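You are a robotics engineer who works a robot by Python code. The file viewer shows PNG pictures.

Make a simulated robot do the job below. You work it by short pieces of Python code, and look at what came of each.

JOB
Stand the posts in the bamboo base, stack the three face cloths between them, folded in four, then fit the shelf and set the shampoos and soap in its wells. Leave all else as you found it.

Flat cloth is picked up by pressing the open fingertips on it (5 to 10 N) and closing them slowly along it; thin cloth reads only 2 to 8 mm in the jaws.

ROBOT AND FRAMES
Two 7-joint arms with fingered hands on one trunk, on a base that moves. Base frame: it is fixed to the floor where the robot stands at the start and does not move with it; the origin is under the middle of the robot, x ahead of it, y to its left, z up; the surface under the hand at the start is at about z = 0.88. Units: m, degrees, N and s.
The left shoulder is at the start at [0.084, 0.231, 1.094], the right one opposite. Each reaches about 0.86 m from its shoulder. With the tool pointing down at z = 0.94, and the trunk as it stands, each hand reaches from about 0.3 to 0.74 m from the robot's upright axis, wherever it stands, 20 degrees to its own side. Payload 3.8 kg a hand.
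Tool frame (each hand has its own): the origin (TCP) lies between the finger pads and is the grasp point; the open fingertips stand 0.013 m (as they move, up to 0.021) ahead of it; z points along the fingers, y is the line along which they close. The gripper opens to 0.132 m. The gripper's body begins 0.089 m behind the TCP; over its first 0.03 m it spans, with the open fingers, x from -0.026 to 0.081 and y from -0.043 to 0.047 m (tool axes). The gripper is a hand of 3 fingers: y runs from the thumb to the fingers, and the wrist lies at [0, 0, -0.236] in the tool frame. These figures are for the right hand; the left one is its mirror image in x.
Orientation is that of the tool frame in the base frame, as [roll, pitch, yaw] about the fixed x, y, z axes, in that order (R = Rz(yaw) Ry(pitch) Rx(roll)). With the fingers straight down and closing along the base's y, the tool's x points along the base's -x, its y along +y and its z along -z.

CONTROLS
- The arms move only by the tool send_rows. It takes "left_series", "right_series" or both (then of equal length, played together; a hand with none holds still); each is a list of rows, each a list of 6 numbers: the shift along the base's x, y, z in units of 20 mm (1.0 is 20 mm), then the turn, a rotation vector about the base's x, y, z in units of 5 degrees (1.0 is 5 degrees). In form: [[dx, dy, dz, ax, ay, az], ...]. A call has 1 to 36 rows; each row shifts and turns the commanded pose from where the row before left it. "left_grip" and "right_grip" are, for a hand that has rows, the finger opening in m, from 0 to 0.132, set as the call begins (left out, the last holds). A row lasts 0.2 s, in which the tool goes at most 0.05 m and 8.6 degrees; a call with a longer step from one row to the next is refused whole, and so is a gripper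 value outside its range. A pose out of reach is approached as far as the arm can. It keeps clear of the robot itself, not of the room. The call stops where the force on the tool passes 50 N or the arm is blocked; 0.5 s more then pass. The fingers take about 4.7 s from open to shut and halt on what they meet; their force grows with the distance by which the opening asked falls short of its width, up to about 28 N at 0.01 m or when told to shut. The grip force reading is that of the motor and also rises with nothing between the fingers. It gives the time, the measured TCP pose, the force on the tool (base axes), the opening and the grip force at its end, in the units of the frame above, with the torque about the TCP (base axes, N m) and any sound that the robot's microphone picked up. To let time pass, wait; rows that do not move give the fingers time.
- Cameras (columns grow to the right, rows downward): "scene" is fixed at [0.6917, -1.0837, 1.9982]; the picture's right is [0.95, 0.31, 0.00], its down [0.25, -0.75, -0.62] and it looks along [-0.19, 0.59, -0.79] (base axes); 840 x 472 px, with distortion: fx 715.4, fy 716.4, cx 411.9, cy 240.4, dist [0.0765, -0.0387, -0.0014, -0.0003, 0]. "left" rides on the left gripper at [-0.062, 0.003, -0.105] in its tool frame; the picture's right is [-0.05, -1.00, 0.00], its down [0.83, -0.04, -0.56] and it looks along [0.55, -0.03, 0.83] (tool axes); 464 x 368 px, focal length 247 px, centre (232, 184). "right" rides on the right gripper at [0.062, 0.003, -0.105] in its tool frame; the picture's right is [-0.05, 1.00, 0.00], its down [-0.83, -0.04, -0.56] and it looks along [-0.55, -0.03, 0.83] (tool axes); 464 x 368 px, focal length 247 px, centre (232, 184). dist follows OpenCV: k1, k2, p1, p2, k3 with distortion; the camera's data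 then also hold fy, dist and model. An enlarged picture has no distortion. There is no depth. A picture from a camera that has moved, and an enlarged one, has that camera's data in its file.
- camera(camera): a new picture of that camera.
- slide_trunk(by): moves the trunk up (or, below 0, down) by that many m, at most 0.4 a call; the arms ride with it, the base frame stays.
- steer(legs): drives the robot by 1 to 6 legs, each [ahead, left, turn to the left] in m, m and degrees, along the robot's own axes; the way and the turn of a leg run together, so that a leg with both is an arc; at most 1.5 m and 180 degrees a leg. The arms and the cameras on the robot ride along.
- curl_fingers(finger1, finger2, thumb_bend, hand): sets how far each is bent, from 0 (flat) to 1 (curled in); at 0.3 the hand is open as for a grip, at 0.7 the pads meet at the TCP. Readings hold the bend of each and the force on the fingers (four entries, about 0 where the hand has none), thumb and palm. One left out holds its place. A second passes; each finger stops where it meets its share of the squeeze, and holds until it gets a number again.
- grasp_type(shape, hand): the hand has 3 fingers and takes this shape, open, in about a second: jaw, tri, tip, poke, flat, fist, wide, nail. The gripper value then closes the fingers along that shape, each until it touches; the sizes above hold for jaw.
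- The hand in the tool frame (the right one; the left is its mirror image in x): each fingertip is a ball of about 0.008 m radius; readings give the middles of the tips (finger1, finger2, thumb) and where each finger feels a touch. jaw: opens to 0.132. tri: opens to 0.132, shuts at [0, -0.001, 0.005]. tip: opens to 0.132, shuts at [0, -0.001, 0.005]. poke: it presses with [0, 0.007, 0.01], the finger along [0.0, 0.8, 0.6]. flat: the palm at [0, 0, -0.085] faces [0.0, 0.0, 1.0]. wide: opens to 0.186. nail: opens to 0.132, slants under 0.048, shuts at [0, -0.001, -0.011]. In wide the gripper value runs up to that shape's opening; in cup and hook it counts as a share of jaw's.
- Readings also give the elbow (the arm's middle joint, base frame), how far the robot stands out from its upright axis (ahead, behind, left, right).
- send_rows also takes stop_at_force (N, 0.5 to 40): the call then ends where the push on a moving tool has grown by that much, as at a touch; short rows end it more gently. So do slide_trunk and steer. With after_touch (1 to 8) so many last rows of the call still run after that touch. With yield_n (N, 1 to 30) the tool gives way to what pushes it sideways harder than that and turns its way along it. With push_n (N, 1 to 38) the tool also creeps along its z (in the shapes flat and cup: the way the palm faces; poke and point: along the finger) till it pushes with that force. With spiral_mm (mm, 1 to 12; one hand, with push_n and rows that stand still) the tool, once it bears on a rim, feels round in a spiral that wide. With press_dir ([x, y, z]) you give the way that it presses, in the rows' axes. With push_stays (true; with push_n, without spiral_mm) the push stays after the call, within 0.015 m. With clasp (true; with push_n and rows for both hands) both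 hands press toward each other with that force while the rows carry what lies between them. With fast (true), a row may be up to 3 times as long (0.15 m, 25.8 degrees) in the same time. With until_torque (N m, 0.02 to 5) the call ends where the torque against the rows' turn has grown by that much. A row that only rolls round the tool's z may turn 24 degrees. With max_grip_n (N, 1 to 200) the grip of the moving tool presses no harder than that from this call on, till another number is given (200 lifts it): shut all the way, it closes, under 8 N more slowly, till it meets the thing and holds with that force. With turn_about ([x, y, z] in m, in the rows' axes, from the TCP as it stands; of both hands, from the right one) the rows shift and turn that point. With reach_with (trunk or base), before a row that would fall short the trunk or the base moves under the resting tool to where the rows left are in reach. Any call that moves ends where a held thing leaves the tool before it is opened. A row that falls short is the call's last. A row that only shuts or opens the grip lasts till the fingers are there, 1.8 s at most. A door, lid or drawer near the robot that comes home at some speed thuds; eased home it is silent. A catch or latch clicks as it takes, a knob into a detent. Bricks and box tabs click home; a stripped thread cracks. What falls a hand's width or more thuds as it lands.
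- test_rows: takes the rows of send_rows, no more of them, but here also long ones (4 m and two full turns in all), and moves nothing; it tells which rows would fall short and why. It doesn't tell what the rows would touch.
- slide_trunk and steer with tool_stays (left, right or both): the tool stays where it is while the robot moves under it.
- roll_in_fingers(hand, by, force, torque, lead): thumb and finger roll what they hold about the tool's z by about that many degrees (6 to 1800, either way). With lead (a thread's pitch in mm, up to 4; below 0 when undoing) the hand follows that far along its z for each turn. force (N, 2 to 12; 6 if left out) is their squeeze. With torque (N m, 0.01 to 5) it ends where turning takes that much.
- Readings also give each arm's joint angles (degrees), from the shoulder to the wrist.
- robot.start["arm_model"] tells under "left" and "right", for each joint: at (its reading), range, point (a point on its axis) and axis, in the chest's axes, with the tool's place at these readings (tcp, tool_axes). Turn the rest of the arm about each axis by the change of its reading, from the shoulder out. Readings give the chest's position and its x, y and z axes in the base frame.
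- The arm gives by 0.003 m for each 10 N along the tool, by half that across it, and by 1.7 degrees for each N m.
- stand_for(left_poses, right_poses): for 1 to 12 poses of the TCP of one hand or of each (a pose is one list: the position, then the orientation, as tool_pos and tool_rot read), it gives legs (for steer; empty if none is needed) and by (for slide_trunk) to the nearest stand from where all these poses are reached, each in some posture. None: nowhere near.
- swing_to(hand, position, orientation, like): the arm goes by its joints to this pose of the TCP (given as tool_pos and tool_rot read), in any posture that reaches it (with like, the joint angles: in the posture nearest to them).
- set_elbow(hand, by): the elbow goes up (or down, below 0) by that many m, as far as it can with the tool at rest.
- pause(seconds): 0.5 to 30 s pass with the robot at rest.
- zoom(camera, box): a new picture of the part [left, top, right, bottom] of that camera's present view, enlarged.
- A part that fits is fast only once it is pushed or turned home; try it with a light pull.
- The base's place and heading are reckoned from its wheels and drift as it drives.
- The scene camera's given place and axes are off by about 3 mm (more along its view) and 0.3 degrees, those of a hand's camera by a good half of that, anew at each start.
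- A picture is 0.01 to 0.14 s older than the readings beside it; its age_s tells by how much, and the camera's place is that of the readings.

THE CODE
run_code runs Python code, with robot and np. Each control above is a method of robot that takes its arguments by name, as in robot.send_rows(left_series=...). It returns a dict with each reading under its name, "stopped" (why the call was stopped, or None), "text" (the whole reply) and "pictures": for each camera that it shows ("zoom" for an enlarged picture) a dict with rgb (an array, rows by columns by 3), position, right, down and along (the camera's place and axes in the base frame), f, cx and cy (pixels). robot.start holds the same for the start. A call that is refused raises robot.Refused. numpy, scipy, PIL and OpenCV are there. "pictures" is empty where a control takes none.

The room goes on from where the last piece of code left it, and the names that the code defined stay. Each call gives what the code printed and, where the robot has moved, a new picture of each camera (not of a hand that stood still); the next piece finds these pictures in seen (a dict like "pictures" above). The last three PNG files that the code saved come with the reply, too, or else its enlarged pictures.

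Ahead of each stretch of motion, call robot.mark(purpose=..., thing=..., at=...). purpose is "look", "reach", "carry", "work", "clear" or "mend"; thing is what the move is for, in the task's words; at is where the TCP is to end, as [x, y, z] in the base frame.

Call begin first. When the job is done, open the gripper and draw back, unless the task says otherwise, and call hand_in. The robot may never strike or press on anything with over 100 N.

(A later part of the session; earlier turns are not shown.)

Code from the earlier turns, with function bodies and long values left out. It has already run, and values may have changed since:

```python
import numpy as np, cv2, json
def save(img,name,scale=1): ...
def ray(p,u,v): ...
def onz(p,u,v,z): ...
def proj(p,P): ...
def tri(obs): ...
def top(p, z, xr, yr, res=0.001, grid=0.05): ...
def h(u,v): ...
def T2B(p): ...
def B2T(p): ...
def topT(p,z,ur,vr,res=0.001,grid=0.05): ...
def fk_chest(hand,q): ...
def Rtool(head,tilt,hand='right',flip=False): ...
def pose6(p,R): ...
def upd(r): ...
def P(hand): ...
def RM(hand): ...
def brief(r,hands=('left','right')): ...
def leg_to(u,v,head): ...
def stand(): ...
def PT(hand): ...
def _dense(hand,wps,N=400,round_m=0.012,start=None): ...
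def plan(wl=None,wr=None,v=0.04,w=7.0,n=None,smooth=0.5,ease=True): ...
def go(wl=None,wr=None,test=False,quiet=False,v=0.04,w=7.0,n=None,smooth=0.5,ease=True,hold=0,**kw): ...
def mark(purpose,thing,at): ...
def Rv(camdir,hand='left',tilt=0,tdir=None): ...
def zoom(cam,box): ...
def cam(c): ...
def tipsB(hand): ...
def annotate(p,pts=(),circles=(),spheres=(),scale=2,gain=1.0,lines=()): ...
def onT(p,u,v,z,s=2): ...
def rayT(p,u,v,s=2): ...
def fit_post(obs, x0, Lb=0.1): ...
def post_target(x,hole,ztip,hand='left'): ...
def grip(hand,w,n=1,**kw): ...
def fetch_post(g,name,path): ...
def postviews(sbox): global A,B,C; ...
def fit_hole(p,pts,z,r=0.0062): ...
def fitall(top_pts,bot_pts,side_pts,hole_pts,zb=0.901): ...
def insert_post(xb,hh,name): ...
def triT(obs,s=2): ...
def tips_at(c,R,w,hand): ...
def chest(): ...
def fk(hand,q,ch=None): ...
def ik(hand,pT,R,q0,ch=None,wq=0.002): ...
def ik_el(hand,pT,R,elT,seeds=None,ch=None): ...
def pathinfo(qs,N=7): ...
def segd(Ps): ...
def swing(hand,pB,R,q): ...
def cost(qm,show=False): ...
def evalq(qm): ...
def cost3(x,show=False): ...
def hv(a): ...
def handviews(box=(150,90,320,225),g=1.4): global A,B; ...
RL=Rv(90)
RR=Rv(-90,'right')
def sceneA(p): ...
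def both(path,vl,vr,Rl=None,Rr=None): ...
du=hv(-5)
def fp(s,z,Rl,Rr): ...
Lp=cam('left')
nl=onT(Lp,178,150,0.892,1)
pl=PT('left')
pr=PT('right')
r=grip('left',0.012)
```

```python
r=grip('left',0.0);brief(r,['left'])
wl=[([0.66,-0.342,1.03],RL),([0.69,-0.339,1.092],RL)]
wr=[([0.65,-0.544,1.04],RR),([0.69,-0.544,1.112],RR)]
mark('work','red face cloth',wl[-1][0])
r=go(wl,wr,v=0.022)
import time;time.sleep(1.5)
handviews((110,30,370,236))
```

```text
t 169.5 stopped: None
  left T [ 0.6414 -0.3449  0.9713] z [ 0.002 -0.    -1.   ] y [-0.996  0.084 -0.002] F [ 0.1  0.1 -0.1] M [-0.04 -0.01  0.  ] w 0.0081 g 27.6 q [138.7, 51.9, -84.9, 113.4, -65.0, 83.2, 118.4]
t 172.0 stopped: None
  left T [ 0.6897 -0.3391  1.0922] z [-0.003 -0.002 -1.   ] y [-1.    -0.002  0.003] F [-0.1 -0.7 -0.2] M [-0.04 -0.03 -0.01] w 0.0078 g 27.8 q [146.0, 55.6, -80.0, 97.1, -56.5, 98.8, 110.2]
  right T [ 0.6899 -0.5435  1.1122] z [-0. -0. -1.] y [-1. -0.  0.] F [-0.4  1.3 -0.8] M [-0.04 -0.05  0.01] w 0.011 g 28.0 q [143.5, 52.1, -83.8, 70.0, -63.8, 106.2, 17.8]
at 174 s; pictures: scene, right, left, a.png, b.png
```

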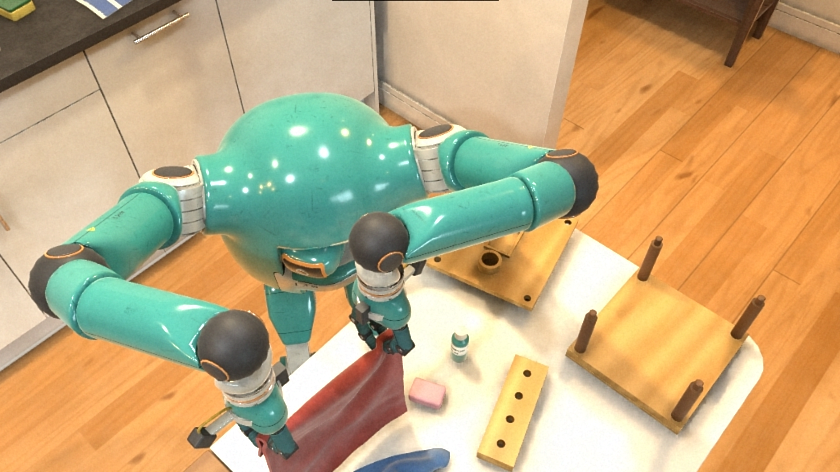

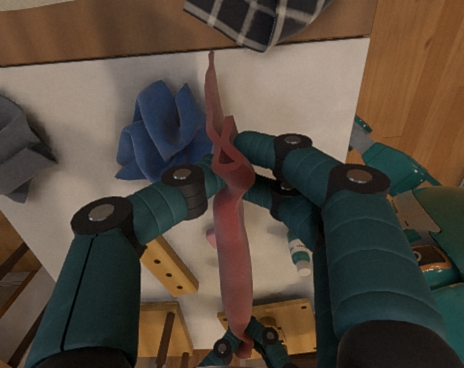

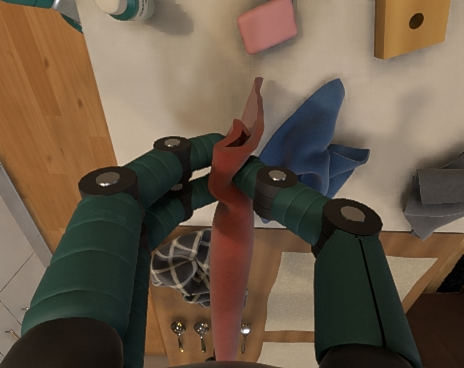

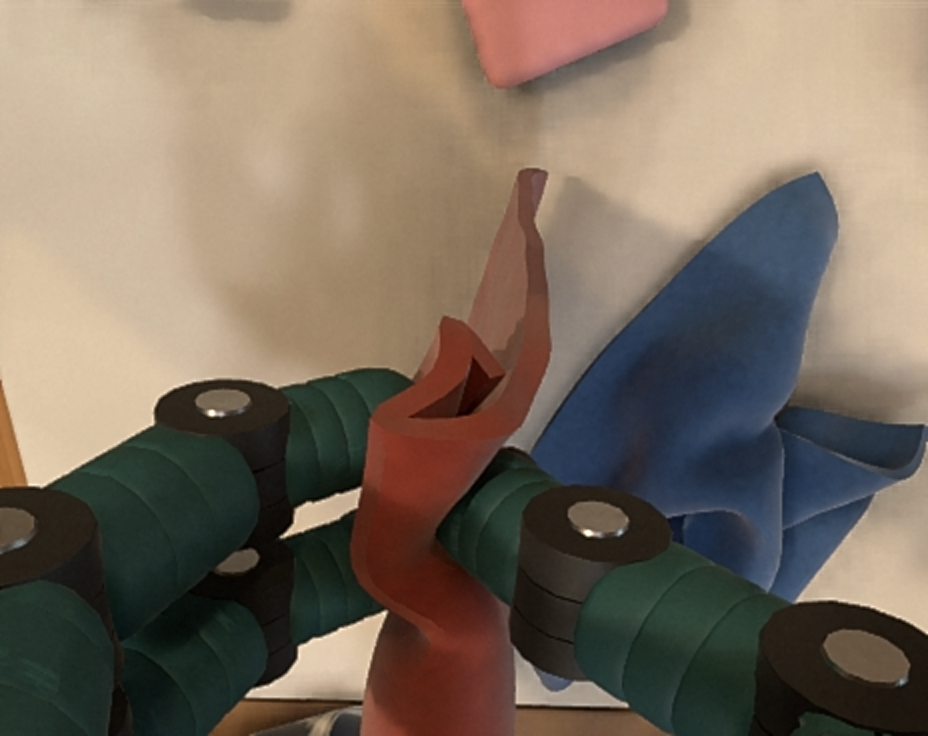

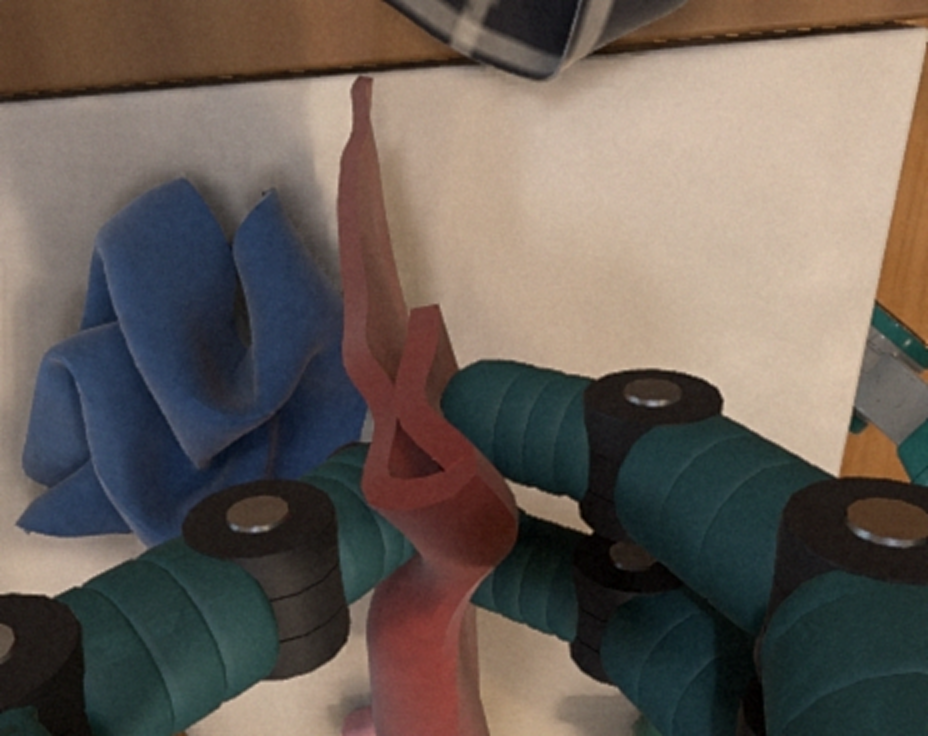

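```python
C=zoom('scene',[340,370,460,472]);Lp=cam('left');Rp=cam('right');Sp=cam('scene')
X,e=tri([(sceneA(Sp),407,411),(Lp,259,78)]);BL=B2T(X);print(BL,e)
for z in(0.89,0.90,0.91,0.92,0.93): q=onT(Rp,211,52,z,1);print(q,np.linalg.norm(q-BL))
save(annotate(C,scale=1),'c.png')
```

```text
[ 0.7214 -0.3313  0.8964] [2.2, 2.2]
[ 0.7128 -0.5745  0.89  ] 0.24339663328661015
[ 0.712  -0.5754  0.9   ] 0.24431973854314432
[ 0.7112 -0.5764  0.91  ] 0.24565313313074985
[ 0.7104 -0.5773  0.92  ] 0.24739018295144002
[ 0.7096 -0.5783  0.93  ] 0.24952245801364206
at 174 s; pictures: c.png
```

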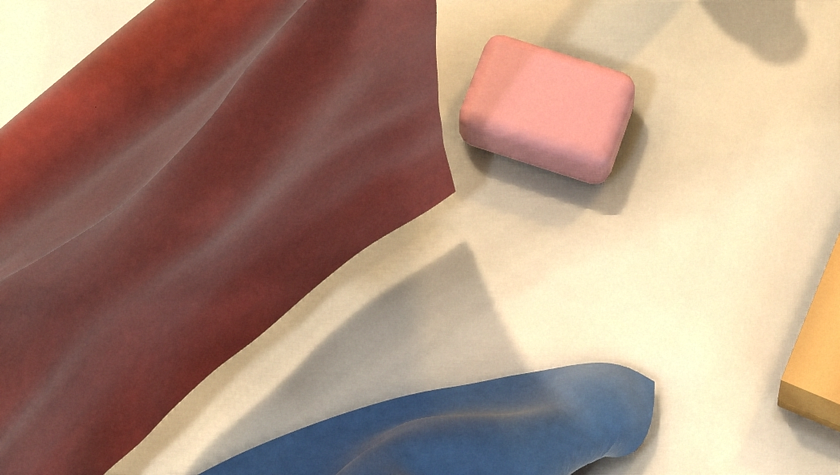

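```python
path=[(0.685,1.098),(0.645,1.062),(0.595,1.018),(0.556,0.975)]
wl=[([u,-0.338,z-0.008],RL) for u,z in path];wr=[([u,-0.543,z],RR) for u,z in path]
t=go(wl,wr,test=True,v=0.018)
if 'every row is in reach' in t['text']:
    mark('work','red face cloth',wl[-1][0])
    r=go(wl,wr,v=0.018)
    C=zoom('scene',[200,300,440,472]);save(annotate(C,scale=1),'c.png')
```

```text
13 rows; every row is in reach
left fingertips at the last pose, as now bent (base frame): [[0.366, -0.522, 0.963], [0.356, -0.544, 0.962], [0.376, -0.54, 0.965]]
right fingertips at the last pose, as now bent (base frame): [[0.27, -0.73, 0.972], [0.281, -0.709, 0.972], [0.292, -0.727, 0.974]]
t 176.6 stopped: None
  left T [ 0.5557 -0.3379  0.9658] z [ 0.003  0.002 -1.   ] y [-1.     0.002 -0.003] F [-0.  -0.7 -0.2] M [-0.01 -0.   -0.01] w 0.0078 g 27.5 q [143.7, 44.0, -84.2, 120.3, -62.7, 77.9, 137.5]
  right T [ 0.5559 -0.5428  0.9746] z [-0.002  0.    -1.   ] y [-1.     0.002  0.002] F [-0.   1.1 -0.4] M [-0.04 -0.01  0.01] w 0.011 g 28.4 q [132.4, 77.9, -85.3, 117.4, -67.4, 88.9, 33.2]
at 177 s; pictures: scene, right, left, c.png
```

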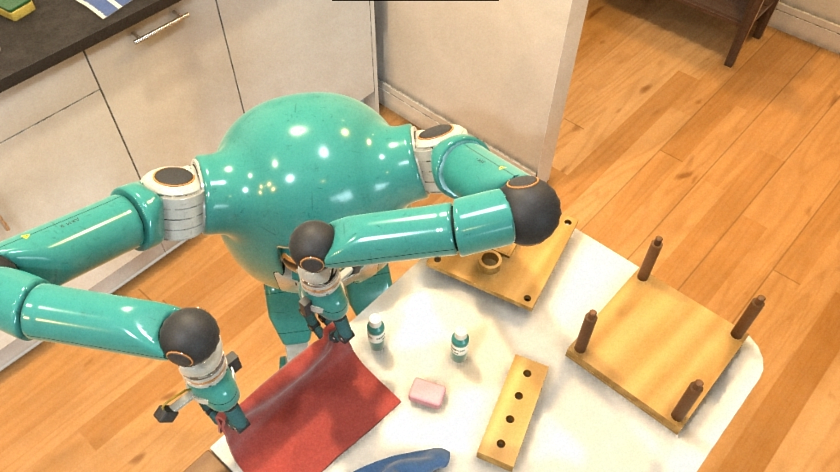

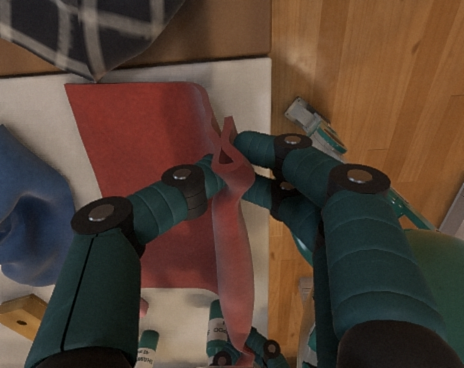

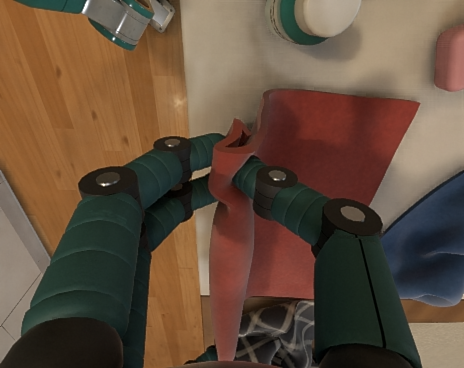

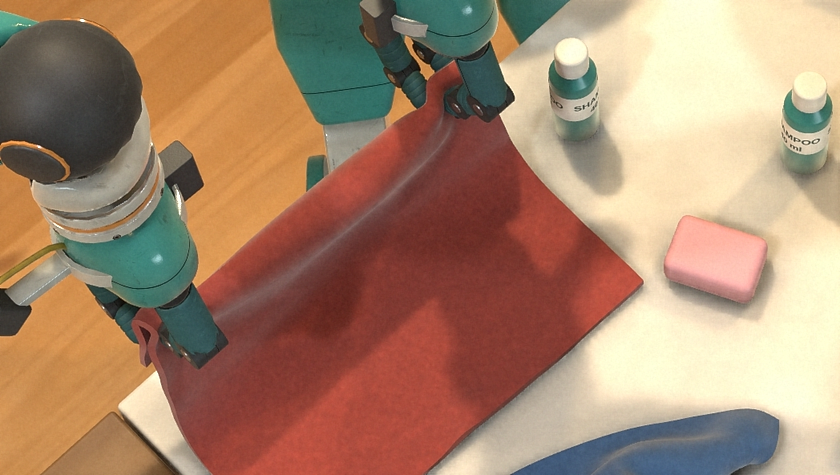

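```python
Rp=seen['right'];Lp=seen['left']
bl=onT(Lp,420,102,0.883,1);br=onT(Rp,65,85,0.883,1);print(bl,br,np.linalg.norm(bl-br))
print(onT(Lp,272,90,0.885,1),onT(Rp,192,83,0.885,1))
print(onT(sceneA(C),644,283,0.883,1))
# right side edge traced in the scene picture on the plane v=-0.567
def onv(p,u,v,vv,s=1):
    o,d=rayT(p,u,v,s);return o+d*(vv-o[1])/d[1]
for q in [(146,366),(140,345),(136,325),(146,310),(158,322),(160,355),(164,385),(176,420),(186,450),(205,474)]: print(onv(sceneA(C),*q,-0.567))
```

```text
[ 0.6963 -0.3215  0.883 ] [ 0.6809 -0.57    0.883 ] 0.24900476828560972
[ 0.5839 -0.318   0.885 ] [ 0.5845 -0.5666  0.885 ]
[ 0.7009 -0.3203  0.883 ]
[ 0.5595 -0.567   0.9621]
[ 0.5679 -0.567   1.0026]
[ 0.5782 -0.567   1.043 ]
[ 0.6056 -0.567   1.1011]
[ 0.6149 -0.567   1.1012]
[ 0.5931 -0.567   1.029 ]
[ 0.5745 -0.567   0.9604]
[ 0.564  -0.567   0.8932]
[ 0.5535 -0.567   0.8287]
[ 0.567  -0.567   0.8138]
at 177 s; pictures: none, as the robot has not moved
```

```python
du=hv(-3.5);RL2=Rv(86.5);RR2=Rv(-93.5,'right')
wl=[([0.585,-0.339,0.95],RL2),([0.617,-0.3405,0.925],RL2),([0.630,-0.341,0.908],RL2)]
wr=[([0.58,-0.544,0.955],RR2),([0.603,-0.5455,0.927],RR2),([0.614,-0.546,0.908],RR2)]
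mark('work','red face cloth',wl[-1][0])
r=go(wl,wr,v=0.015)
pl=PT('left');pr=PT('right')
mark('clear','red face cloth',pl+0.04*du)
r=go([pl+0.002*du,pl+0.038*du],[pr+0.002*du,pr+0.038*du],n=10,ease=False,smooth=0,left_grip=0.06,right_grip=0.06)
handviews((110,50,370,256))
```

```text
t 178.9 stopped: None
  left T [ 0.6305 -0.3408  0.9085] z [ 0.002  0.002 -1.   ] y [-0.998  0.063 -0.002] F [-0.1 -1.2  0.2] M [-0.02 -0.01  0.  ] w 0.0078 g 28.1 q [134.4, 49.6, -89.3, 118.3, -72.2, 76.6, 124.6]
  right T [ 0.6139 -0.5461  0.9088] z [ 0.003 -0.005 -1.   ] y [-0.998  0.056 -0.003] F [-0.2  1.3  0.1] M [-0.06 -0.04  0.01] w 0.011 g 28.3 q [127.0, 68.2, -90.2, 109.0, -74.6, 81.6, 35.1]
t 181.4 stopped: None
  left T [ 0.6689 -0.3436  0.9088] z [ 0.002  0.003 -1.   ] y [-0.998  0.063 -0.002] F [-0.2  0.1 -0.1] M [-0.03 -0.03  0.  ] w 0.0603 g 0.1 q [133.0, 52.4, -90.5, 114.2, -72.4, 77.6, 117.4]
  right T [ 0.6522 -0.5486  0.9084] z [ 0.003 -0.005 -1.   ] y [-0.998  0.056 -0.003] F [-0.3  0.3 -0.2] M [-0.05 -0.02  0.  ] w 0.0603 g 0.2 q [126.2, 62.2, -89.9, 100.0, -74.7, 82.3, 32.1]
at 181 s; pictures: scene, right, left, a.png, b.png
```

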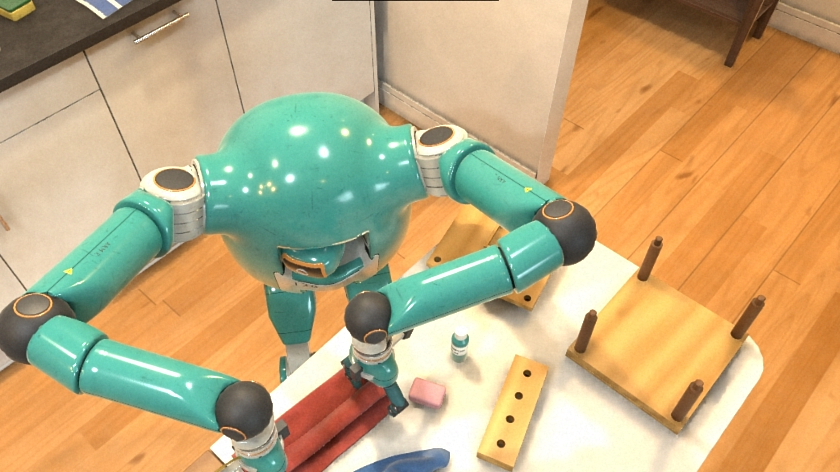

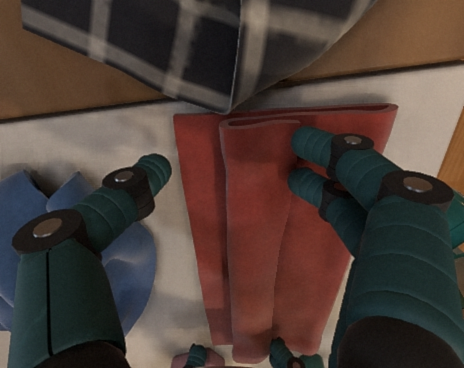

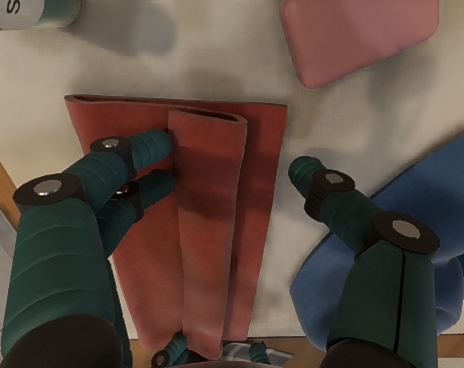

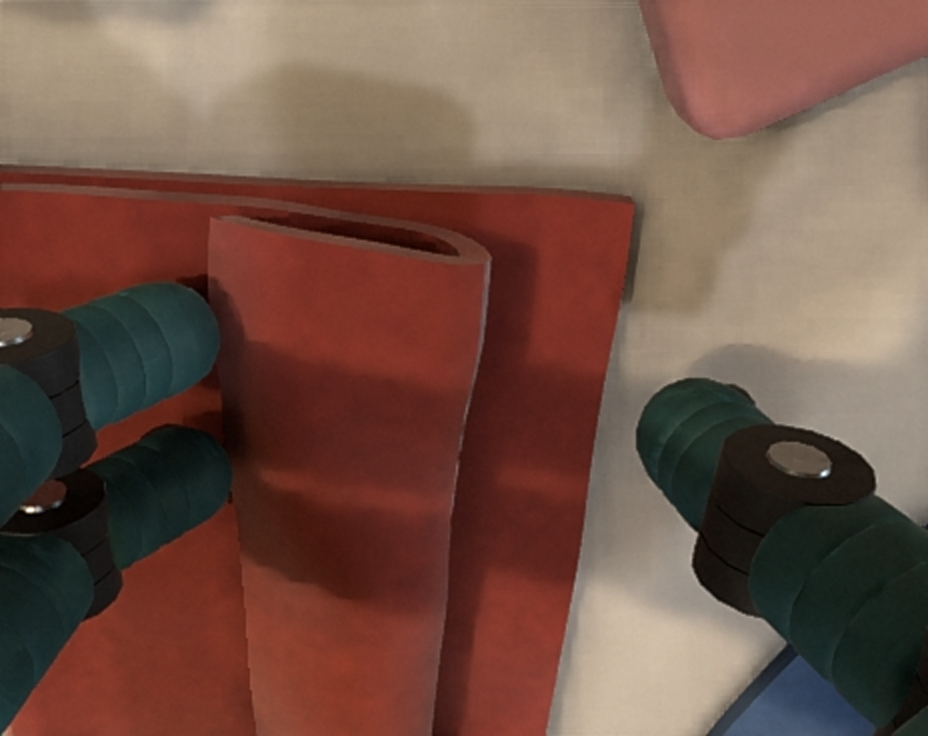

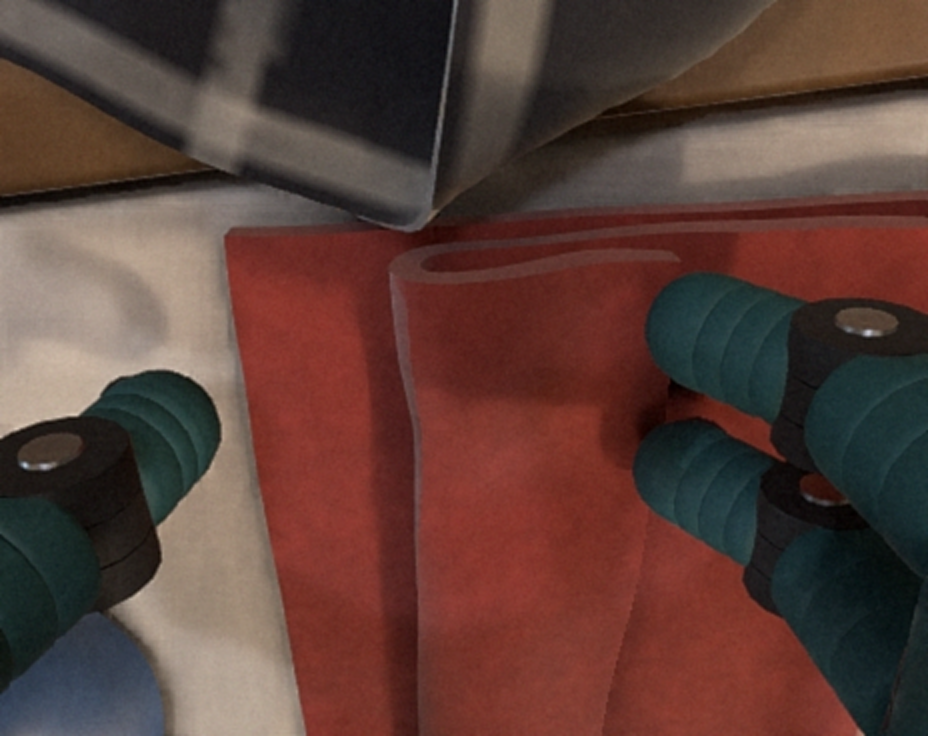

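```python
Rp=seen['right'];Lp=seen['left']
print('L fold',onT(Lp,65,96,0.887,1),'lower edge',onT(Lp,287,105,0.883,1),'nose',onT(Lp,247,121,0.893,1),'flap',onT(Lp,169,111,0.891,1))
print('R fold',onT(Rp,398,105,0.887,1),'lower edge',onT(Rp,174,115,0.883,1),'nose',onT(Rp,220,125,0.893,1),'flap',onT(Rp,300,123,0.891,1))
```

```text
L fold [ 0.5862 -0.3141  0.887 ] lower edge [ 0.6983 -0.3209  0.883 ] nose [ 0.6768 -0.3258  0.893 ] flap [ 0.6379 -0.3209  0.891 ]
R fold [ 0.5661 -0.5653  0.887 ] lower edge [ 0.6813 -0.5711  0.883 ] nose [ 0.6566 -0.5666  0.893 ] flap [ 0.6159 -0.5626  0.891 ]
at 181 s; pictures: none, as the robot has not moved
```

```python
pl=PT('left');pr=PT('right')
mark('work','red face cloth',pl+0.045*du)
o=[0.004*du+[0,0,-0.003],0.04*du+[0,0,-0.003],0.055*du+[0,0,0.012],0.06*du+[0,0,0.045]]
r=go([pl+x for x in o],[pr+x for x in o],v=0.012,smooth=0.2)
handviews((110,50,370,256))
```

```text
t 183.6 stopped: None
  left T [ 0.7285 -0.348   0.9541] z [-0.004 -0.003 -1.   ] y [-0.998  0.063  0.003] F [ 0.1  0.1 -0.3] M [-0.03 -0.01  0.  ] w 0.0603 g 0.1 q [133.8, 56.5, -88.1, 104.3, -68.6, 84.2, 104.9]
  right T [ 0.7128 -0.5522  0.9534] z [-0.002  0.002 -1.   ] y [-0.998  0.058  0.002] F [-0.   0.3 -0.5] M [-0.04  0.    0.  ] w 0.0603 g 0.1 q [129.1, 52.5, -87.3, 80.8, -71.6, 89.3, 24.4]
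at 184 s; pictures: scene, right, left, a.png, b.png
```

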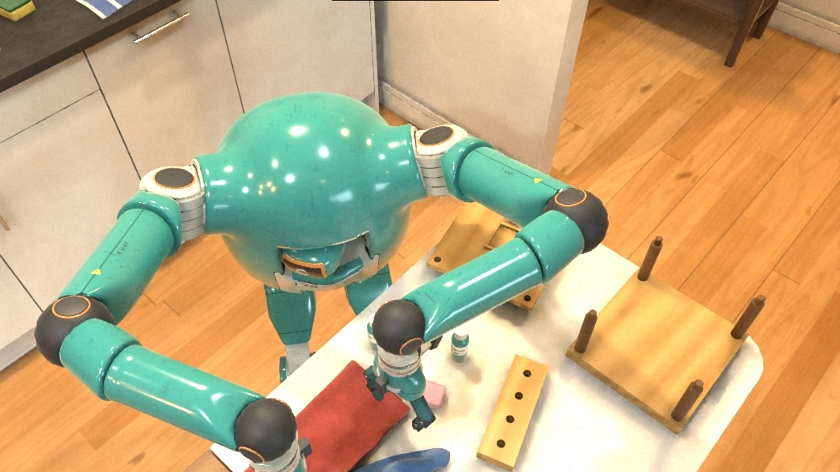

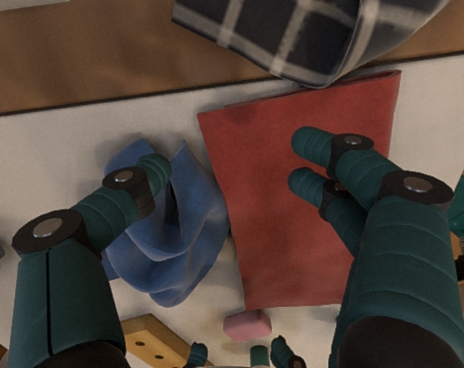

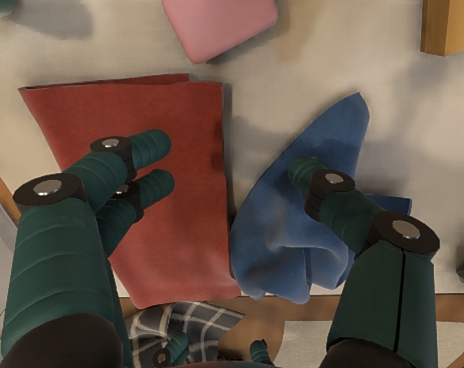

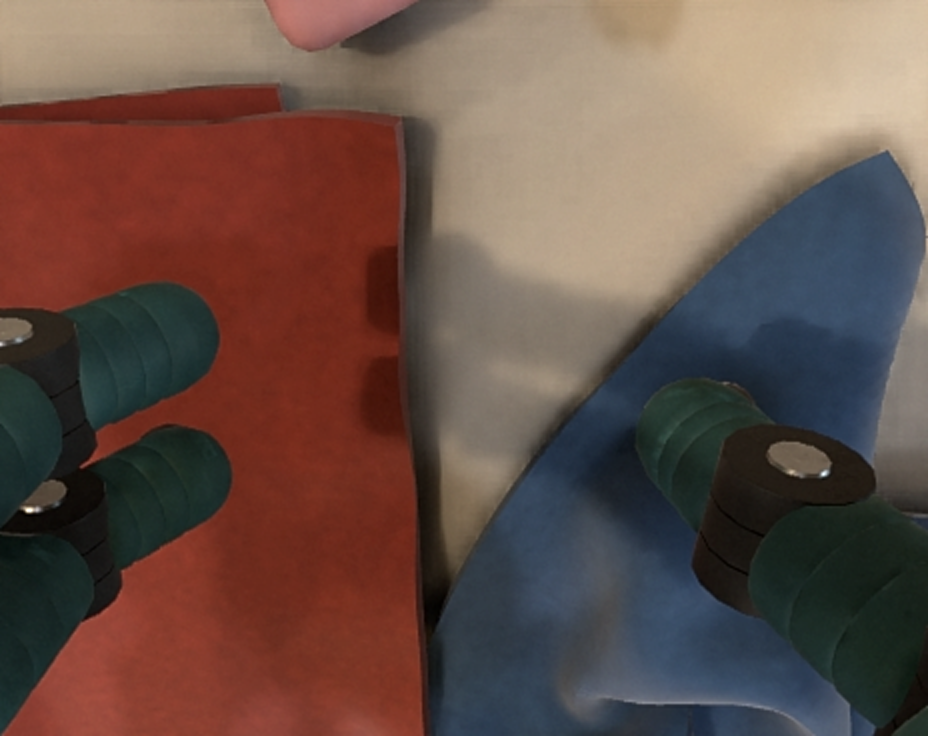

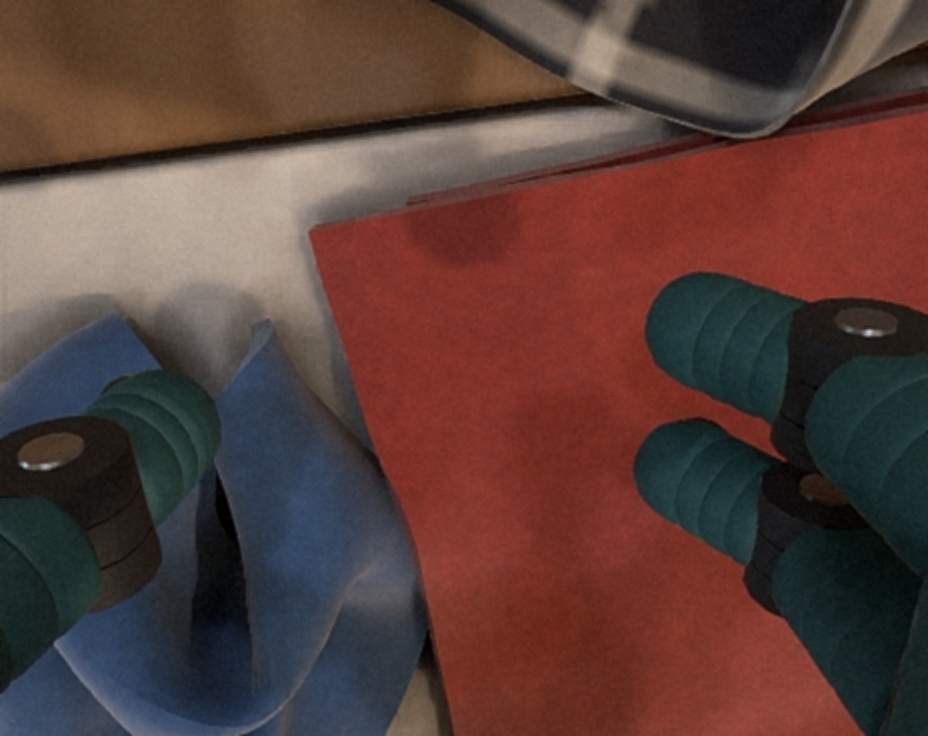

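```python
Rp=seen['right'];Lp=seen['left']
cLf=onT(Lp,18,89,0.887,1);cLt=onT(Lp,222,83,0.886,1);cLb=onT(Lp,188,74,0.883,1)
cRf=onT(Rp,401,71,0.887,1);cRt=onT(Rp,197,114,0.886,1);cRb=onT(Rp,224,106,0.883,1)
print(cLf,cLt,cLb,cRf,cRt,cRb)
print('left cam sees right end',onT(Lp,135,307,0.887,1),onT(Lp,240,297,0.886,1),'right cam sees left end',onT(Rp,246,309,0.886,1))
ctr=(cLf+cLb+cRf+cRb)/4;ax=(cLf+cLt-cRf-cRt);ang=np.degrees(np.arctan2(ax[1],ax[0]));print(ctr,ang)
```

```text
[ 0.5859 -0.3247  0.887 ] [ 0.7221 -0.3224  0.886 ] [ 0.6998 -0.3172  0.883 ] [ 0.6012 -0.5745  0.887 ] [ 0.7364 -0.5609  0.886 ] [ 0.717  -0.5636  0.883 ]
left cam sees right end [ 0.6042 -0.5872  0.887 ] [ 0.736  -0.5675  0.886 ] right cam sees left end [ 0.7214 -0.3064  0.886 ]
[ 0.651 -0.445  0.885] 93.4687575360042
at 184 s; pictures: none, as the robot has not moved
```

```python
cW=np.array([0.657,-0.4463,0.905]);RW=Rv(3.5,'left',0.8,93.5)
pl=PT('left');pr=PT('right')
wl=[([0.70,-0.38,0.985],Rv(55)),([0.662,-0.44,0.96],RW),(cW,RW)]
wr=[([0.69,-0.60,1.0],RR),([0.64,-0.68,1.04],RR),([0.63,-0.69,1.04],RR)]
t=go(wl,wr,test=True)
if 'every row is in reach' in t['text']:
    mark('reach','red face cloth',cW)
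    r=go(wl,wr,left_grip=0.066,right_grip=0.03,smooth=0.4)
    Lp=cam('left');print(r['left_fingertips'])
    save(topT(Lp,0.886,(0.52,0.78),(-0.62,-0.27),0.0004,0.05),'a.png')
```

```text
16 rows; every row is in reach
left fingertips at the last pose, as now bent (base frame): [[0.442, -0.645, 0.9], [0.419, -0.636, 0.9], [0.403, -0.713, 0.9]]
right fingertips at the last pose, as now bent (base frame): [[0.252, -0.883, 1.035], [0.262, -0.861, 1.035], [0.327, -0.904, 1.036]]
t 187.2 stopped: None
  left T [ 0.6572 -0.4455  0.9039] z [-0.001  0.012 -1.   ] y [-0.063  0.998  0.012] F [-0.   0.1 -0.1] M [-0.02 -0.02  0.  ] w 0.0655 g 0.0 q [127.6, 34.5, -82.6, 90.9, -76.2, 85.8, 30.9]
  right T [ 0.6296 -0.6904  1.0402] z [ 0.009 -0.    -1.   ] y [-1.     0.002 -0.009] F [-0.1  0.3 -0.3] M [-0.05 -0.01  0.  ] w 0.0299 g 0.0 q [133.2, 69.6, -85.8, 75.2, -70.6, 100.9, 1.5]
[[-0.0123, 0.041, 0.0056], [0.012, 0.041, 0.0056], [0.0003, -0.0416, 0.0036]]
at 187 s; pictures: scene, right, left, a.png
```

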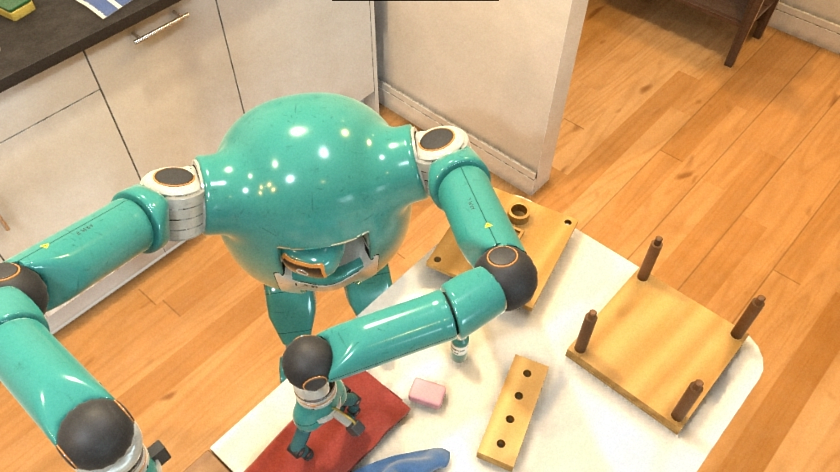

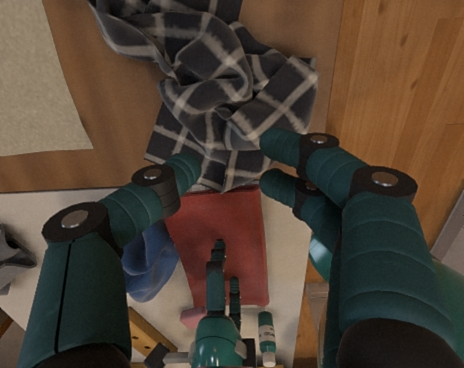

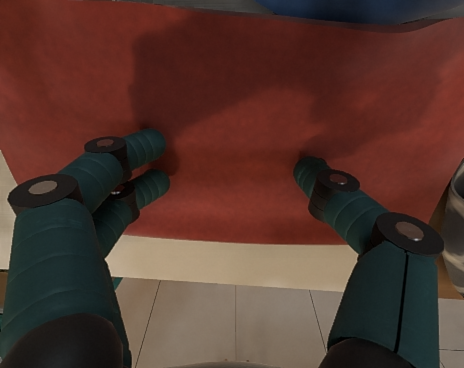

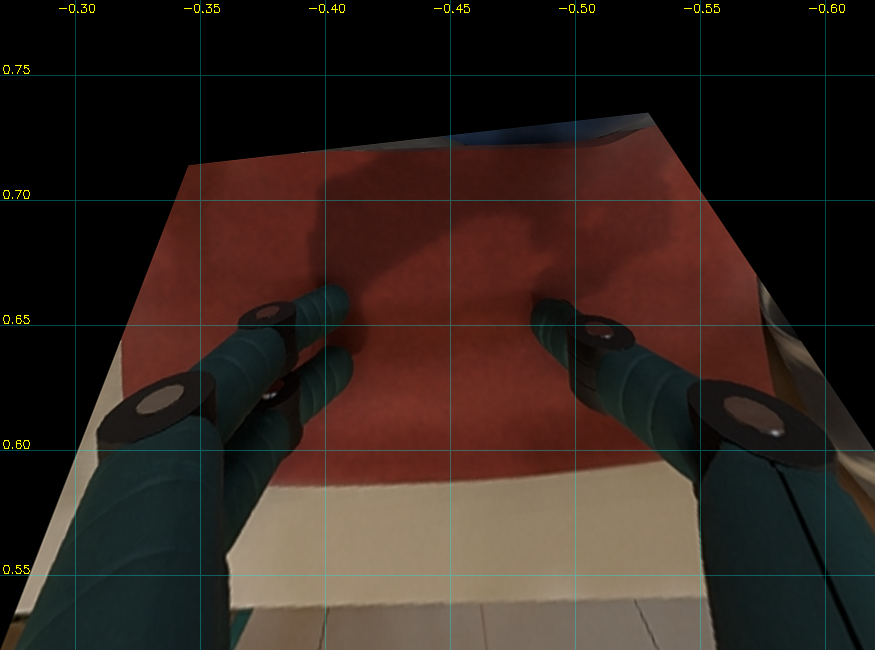

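```python
pl=PT('left')+[-0.001,-0.002,-0.003]
mark('work','red face cloth',pl)
r=go([pl],n=1,quiet=True)
r=upd(robot.send_rows(left_series=[[0]*6]*3,push_n=6));brief(r,['left'])
r=upd(robot.send_rows(left_series=[[0]*6]*12,push_n=6,left_grip=0.0,max_grip_n=12));brief(r,['left']);print(r['left_fingertips'])
C=zoom('scene',[230,340,430,472]);save(annotate(C,scale=1),'c.png')
B=zoom('right',[150,170,290,330]);save(annotate(B,gain=1.4),'b.png')
```

```text
t 188.5 stopped: None
  left T [ 0.6564 -0.4474  0.8971] z [-0.001  0.01  -1.   ] y [-0.063  0.998  0.01 ] F [0.2 0.1 4.3] M [ 0.08 -0.04  0.  ] w 0.0655 g 0.1 q [127.0, 34.0, -82.9, 90.7, -76.8, 85.2, 31.0]
t 194.5 stopped: None
  left T [ 0.6558 -0.4476  0.8974] z [-0.002  0.009 -1.   ] y [-0.063  0.998  0.009] F [-0.6 -0.3  6.2] M [ 0.03 -0.03  0.  ] w 0.0087 g 12.1 q [127.0, 34.0, -82.9, 90.7, -76.8, 85.2, 31.0]
[[-0.0115, 0.0127, 0.0059], [0.0121, 0.0111, 0.0048], [-0.0001, -0.0122, 0.0041]]
at 195 s; pictures: scene, left, c.png, b.png
```

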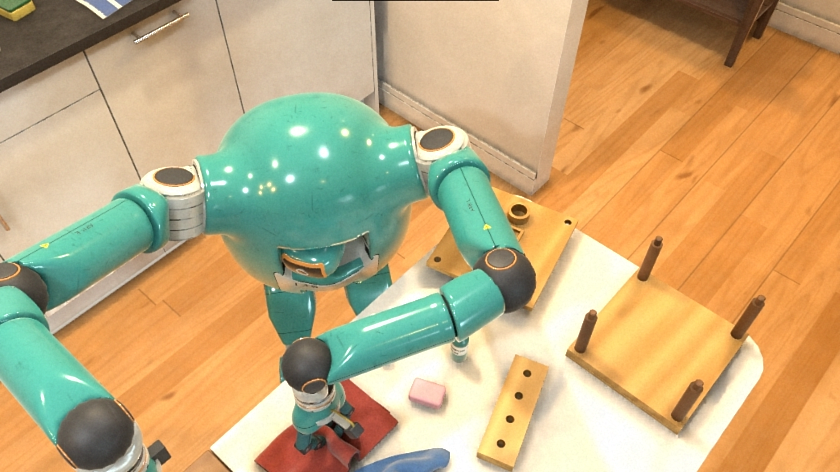

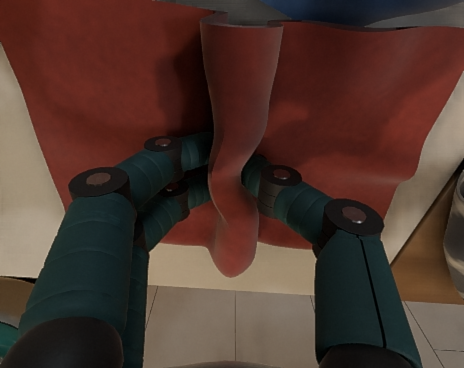

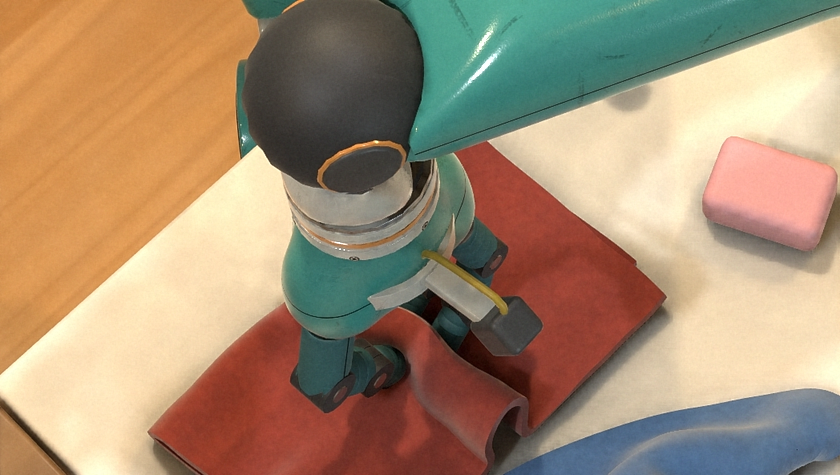

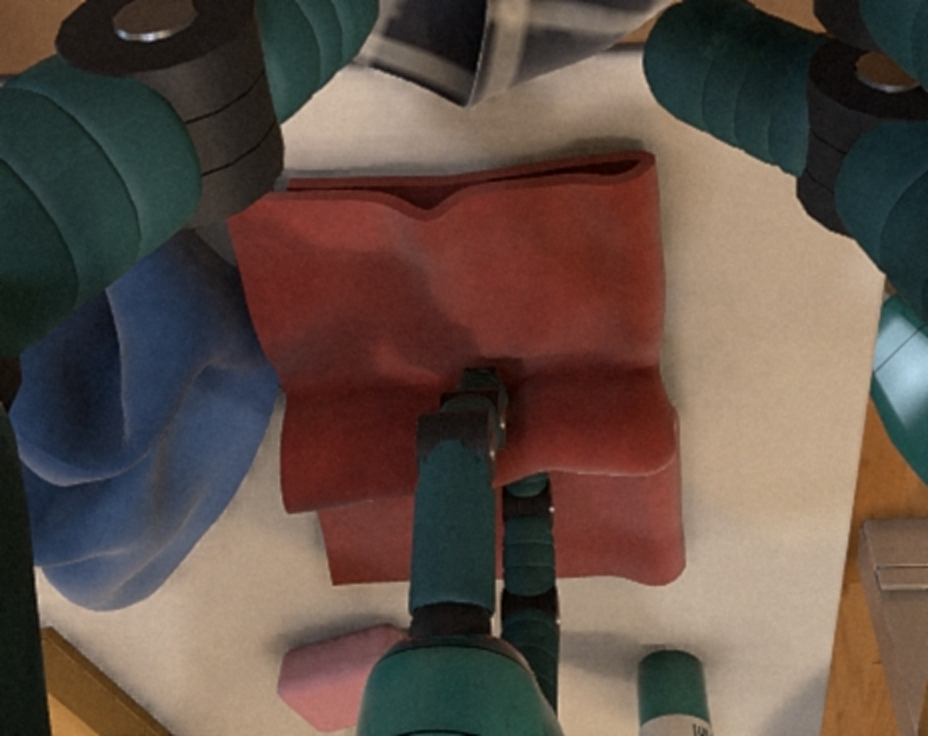

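```python
pl=PT('left')
mark('carry','red face cloth',[0.93,0.07,0.93])
r=go([([pl[0],pl[1],1.02],Rv(3.5))],v=0.022)
C=zoom('scene',[230,320,430,472]);save(annotate(C,scale=1),'c.png')
B=zoom('right',[140,180,310,368]);save(annotate(B,gain=1.4),'b.png')
```

```text
t 196.4 stopped: None
  left T [ 0.6566 -0.4478  1.0178] z [ 0.005  0.004 -1.   ] y [-0.063  0.998  0.003] F [-0.1  0.1 -0.5] M [-0.01 -0.04 -0.01] w 0.0081 g 11.9 q [136.6, 35.1, -76.2, 83.4, -68.6, 96.6, 27.6]
at 197 s; pictures: scene, left, c.png, b.png
```

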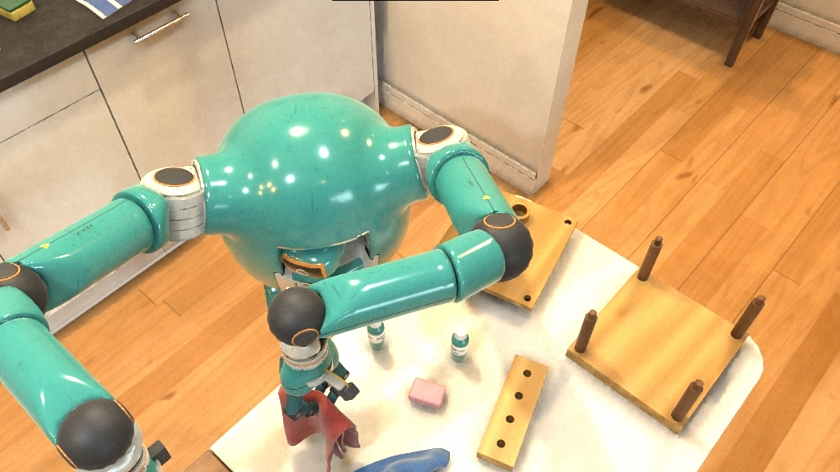

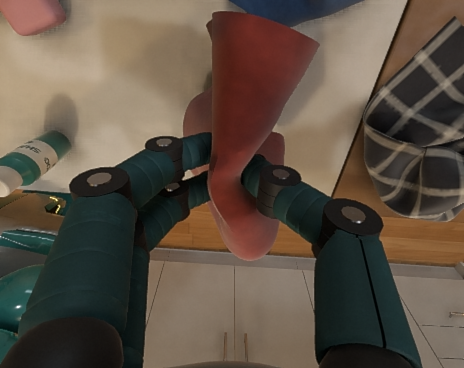

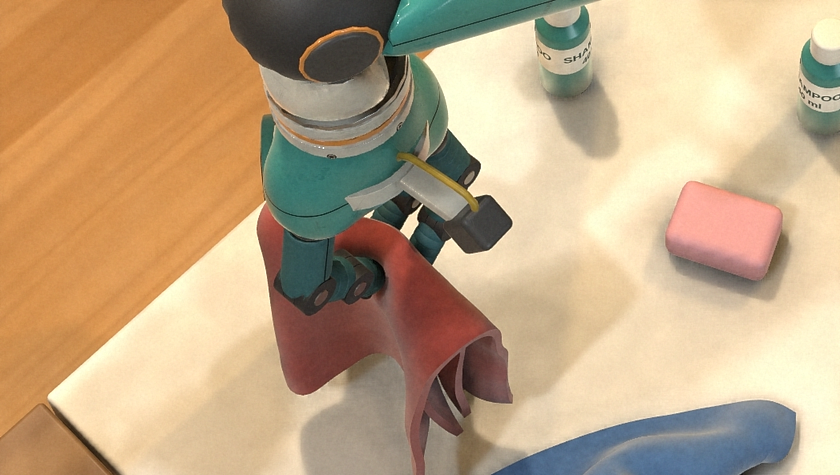

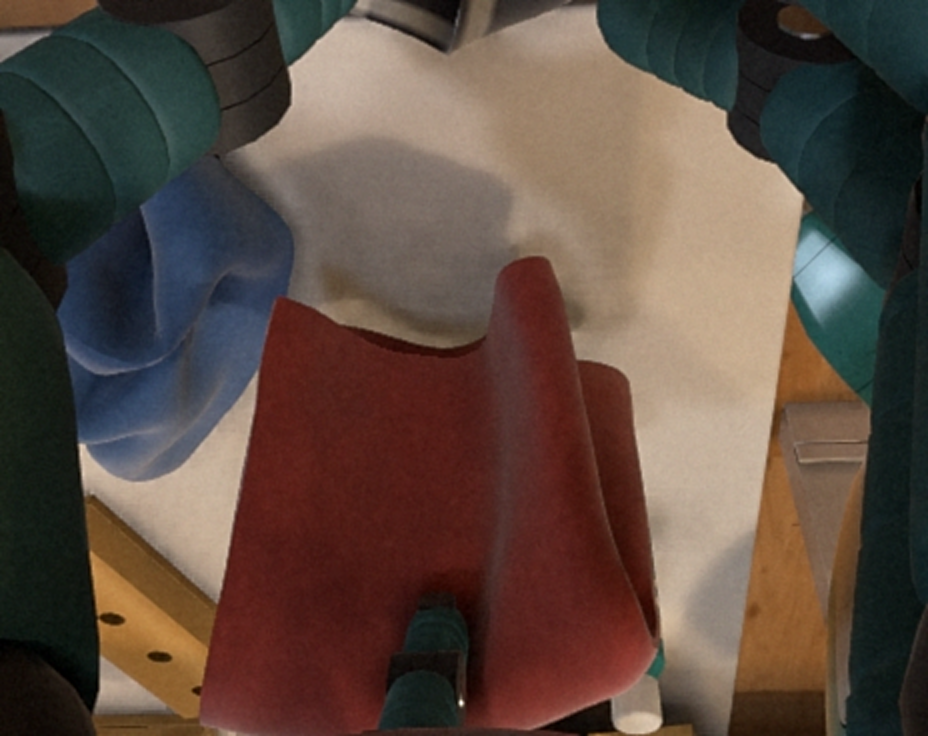

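```python
def Rlay(t): return Rv(91,'left',t,1)
vS=0.065
wc=[([0.72,-0.43,1.04],Rv(25)),([0.87,-0.33,1.04],Rv(70)),([0.957,-0.18,1.04],Rlay(0)),([0.957,0.0,1.035],Rlay(0)),([0.985,vS,1.028],Rlay(8)),([1.03,vS,1.012],Rlay(15))]
wd=[([1.025,vS,0.995],Rlay(18)),([0.99,vS,0.972],Rlay(30)),([0.95,vS,0.947],Rlay(45)),([0.928,vS,0.934],Rlay(50))]
we=[([0.895,vS,0.945],Rlay(50)),([0.86,vS,1.0],Rlay(45))]
go(wc+wd+we,test=True,v=0.06,w=12)
```

```text
21 rows; left hand would fall short: row 19, 20, 21 (row 19: joint 2, 4 at its end (1 is at the shoulder); short by 0.023 m and 1.0 degrees; the last pose is in reach with the trunk moved by -0.05 m; with reach_with the robot looks for a place from which the rows are in reach)
left fingertips at the last pose, as now bent (base frame): [[0.81, -0.279, 0.988], [0.802, -0.302, 0.989], [0.821, -0.297, 1.005]]
at 198 s; pictures: scene
```

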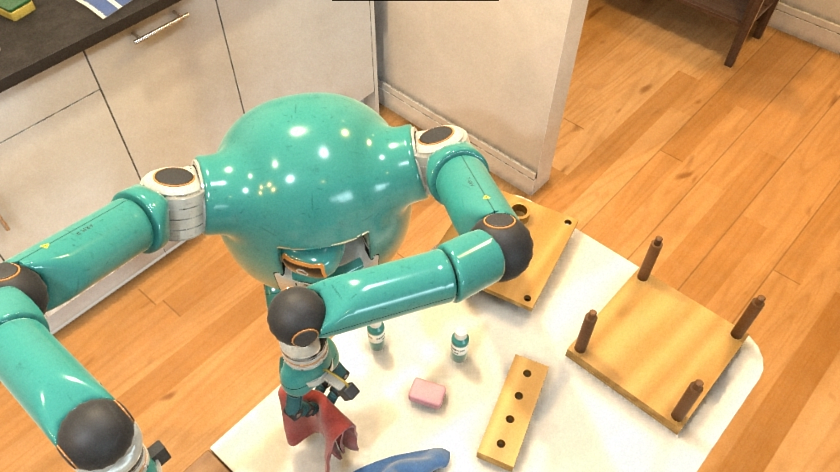

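```python
we=[([0.895,vS,0.945],Rlay(40)),([0.87,vS,1.0],Rlay(28))]
t=go(wc+wd+we,test=True,v=0.05,w=10)
mark('carry','red face cloth',wd[-1][0])
r=go(wc,v=0.035)
C=zoom('scene',[590,270,800,440]);save(annotate(C,scale=1.2),'c.png')
```

```text
24 rows; every row is in reach
left fingertips at the last pose, as now bent (base frame): [[0.816, -0.283, 0.99], [0.809, -0.305, 0.99], [0.831, -0.302, 1.002]]
t 203.9 stopped: None
  left T [1.0308 0.0653 1.0117] z [ 0.257  0.004 -0.966] y [-0.966 -0.01  -0.257] F [-0.3  0.3 -0.2] M [-0.04 -0.04 -0.04] w 0.0075 g 11.3 q [123.2, 109.5, -85.1, 85.5, -84.9, 89.9, 37.7]
at 204 s; pictures: scene, left, c.png
```

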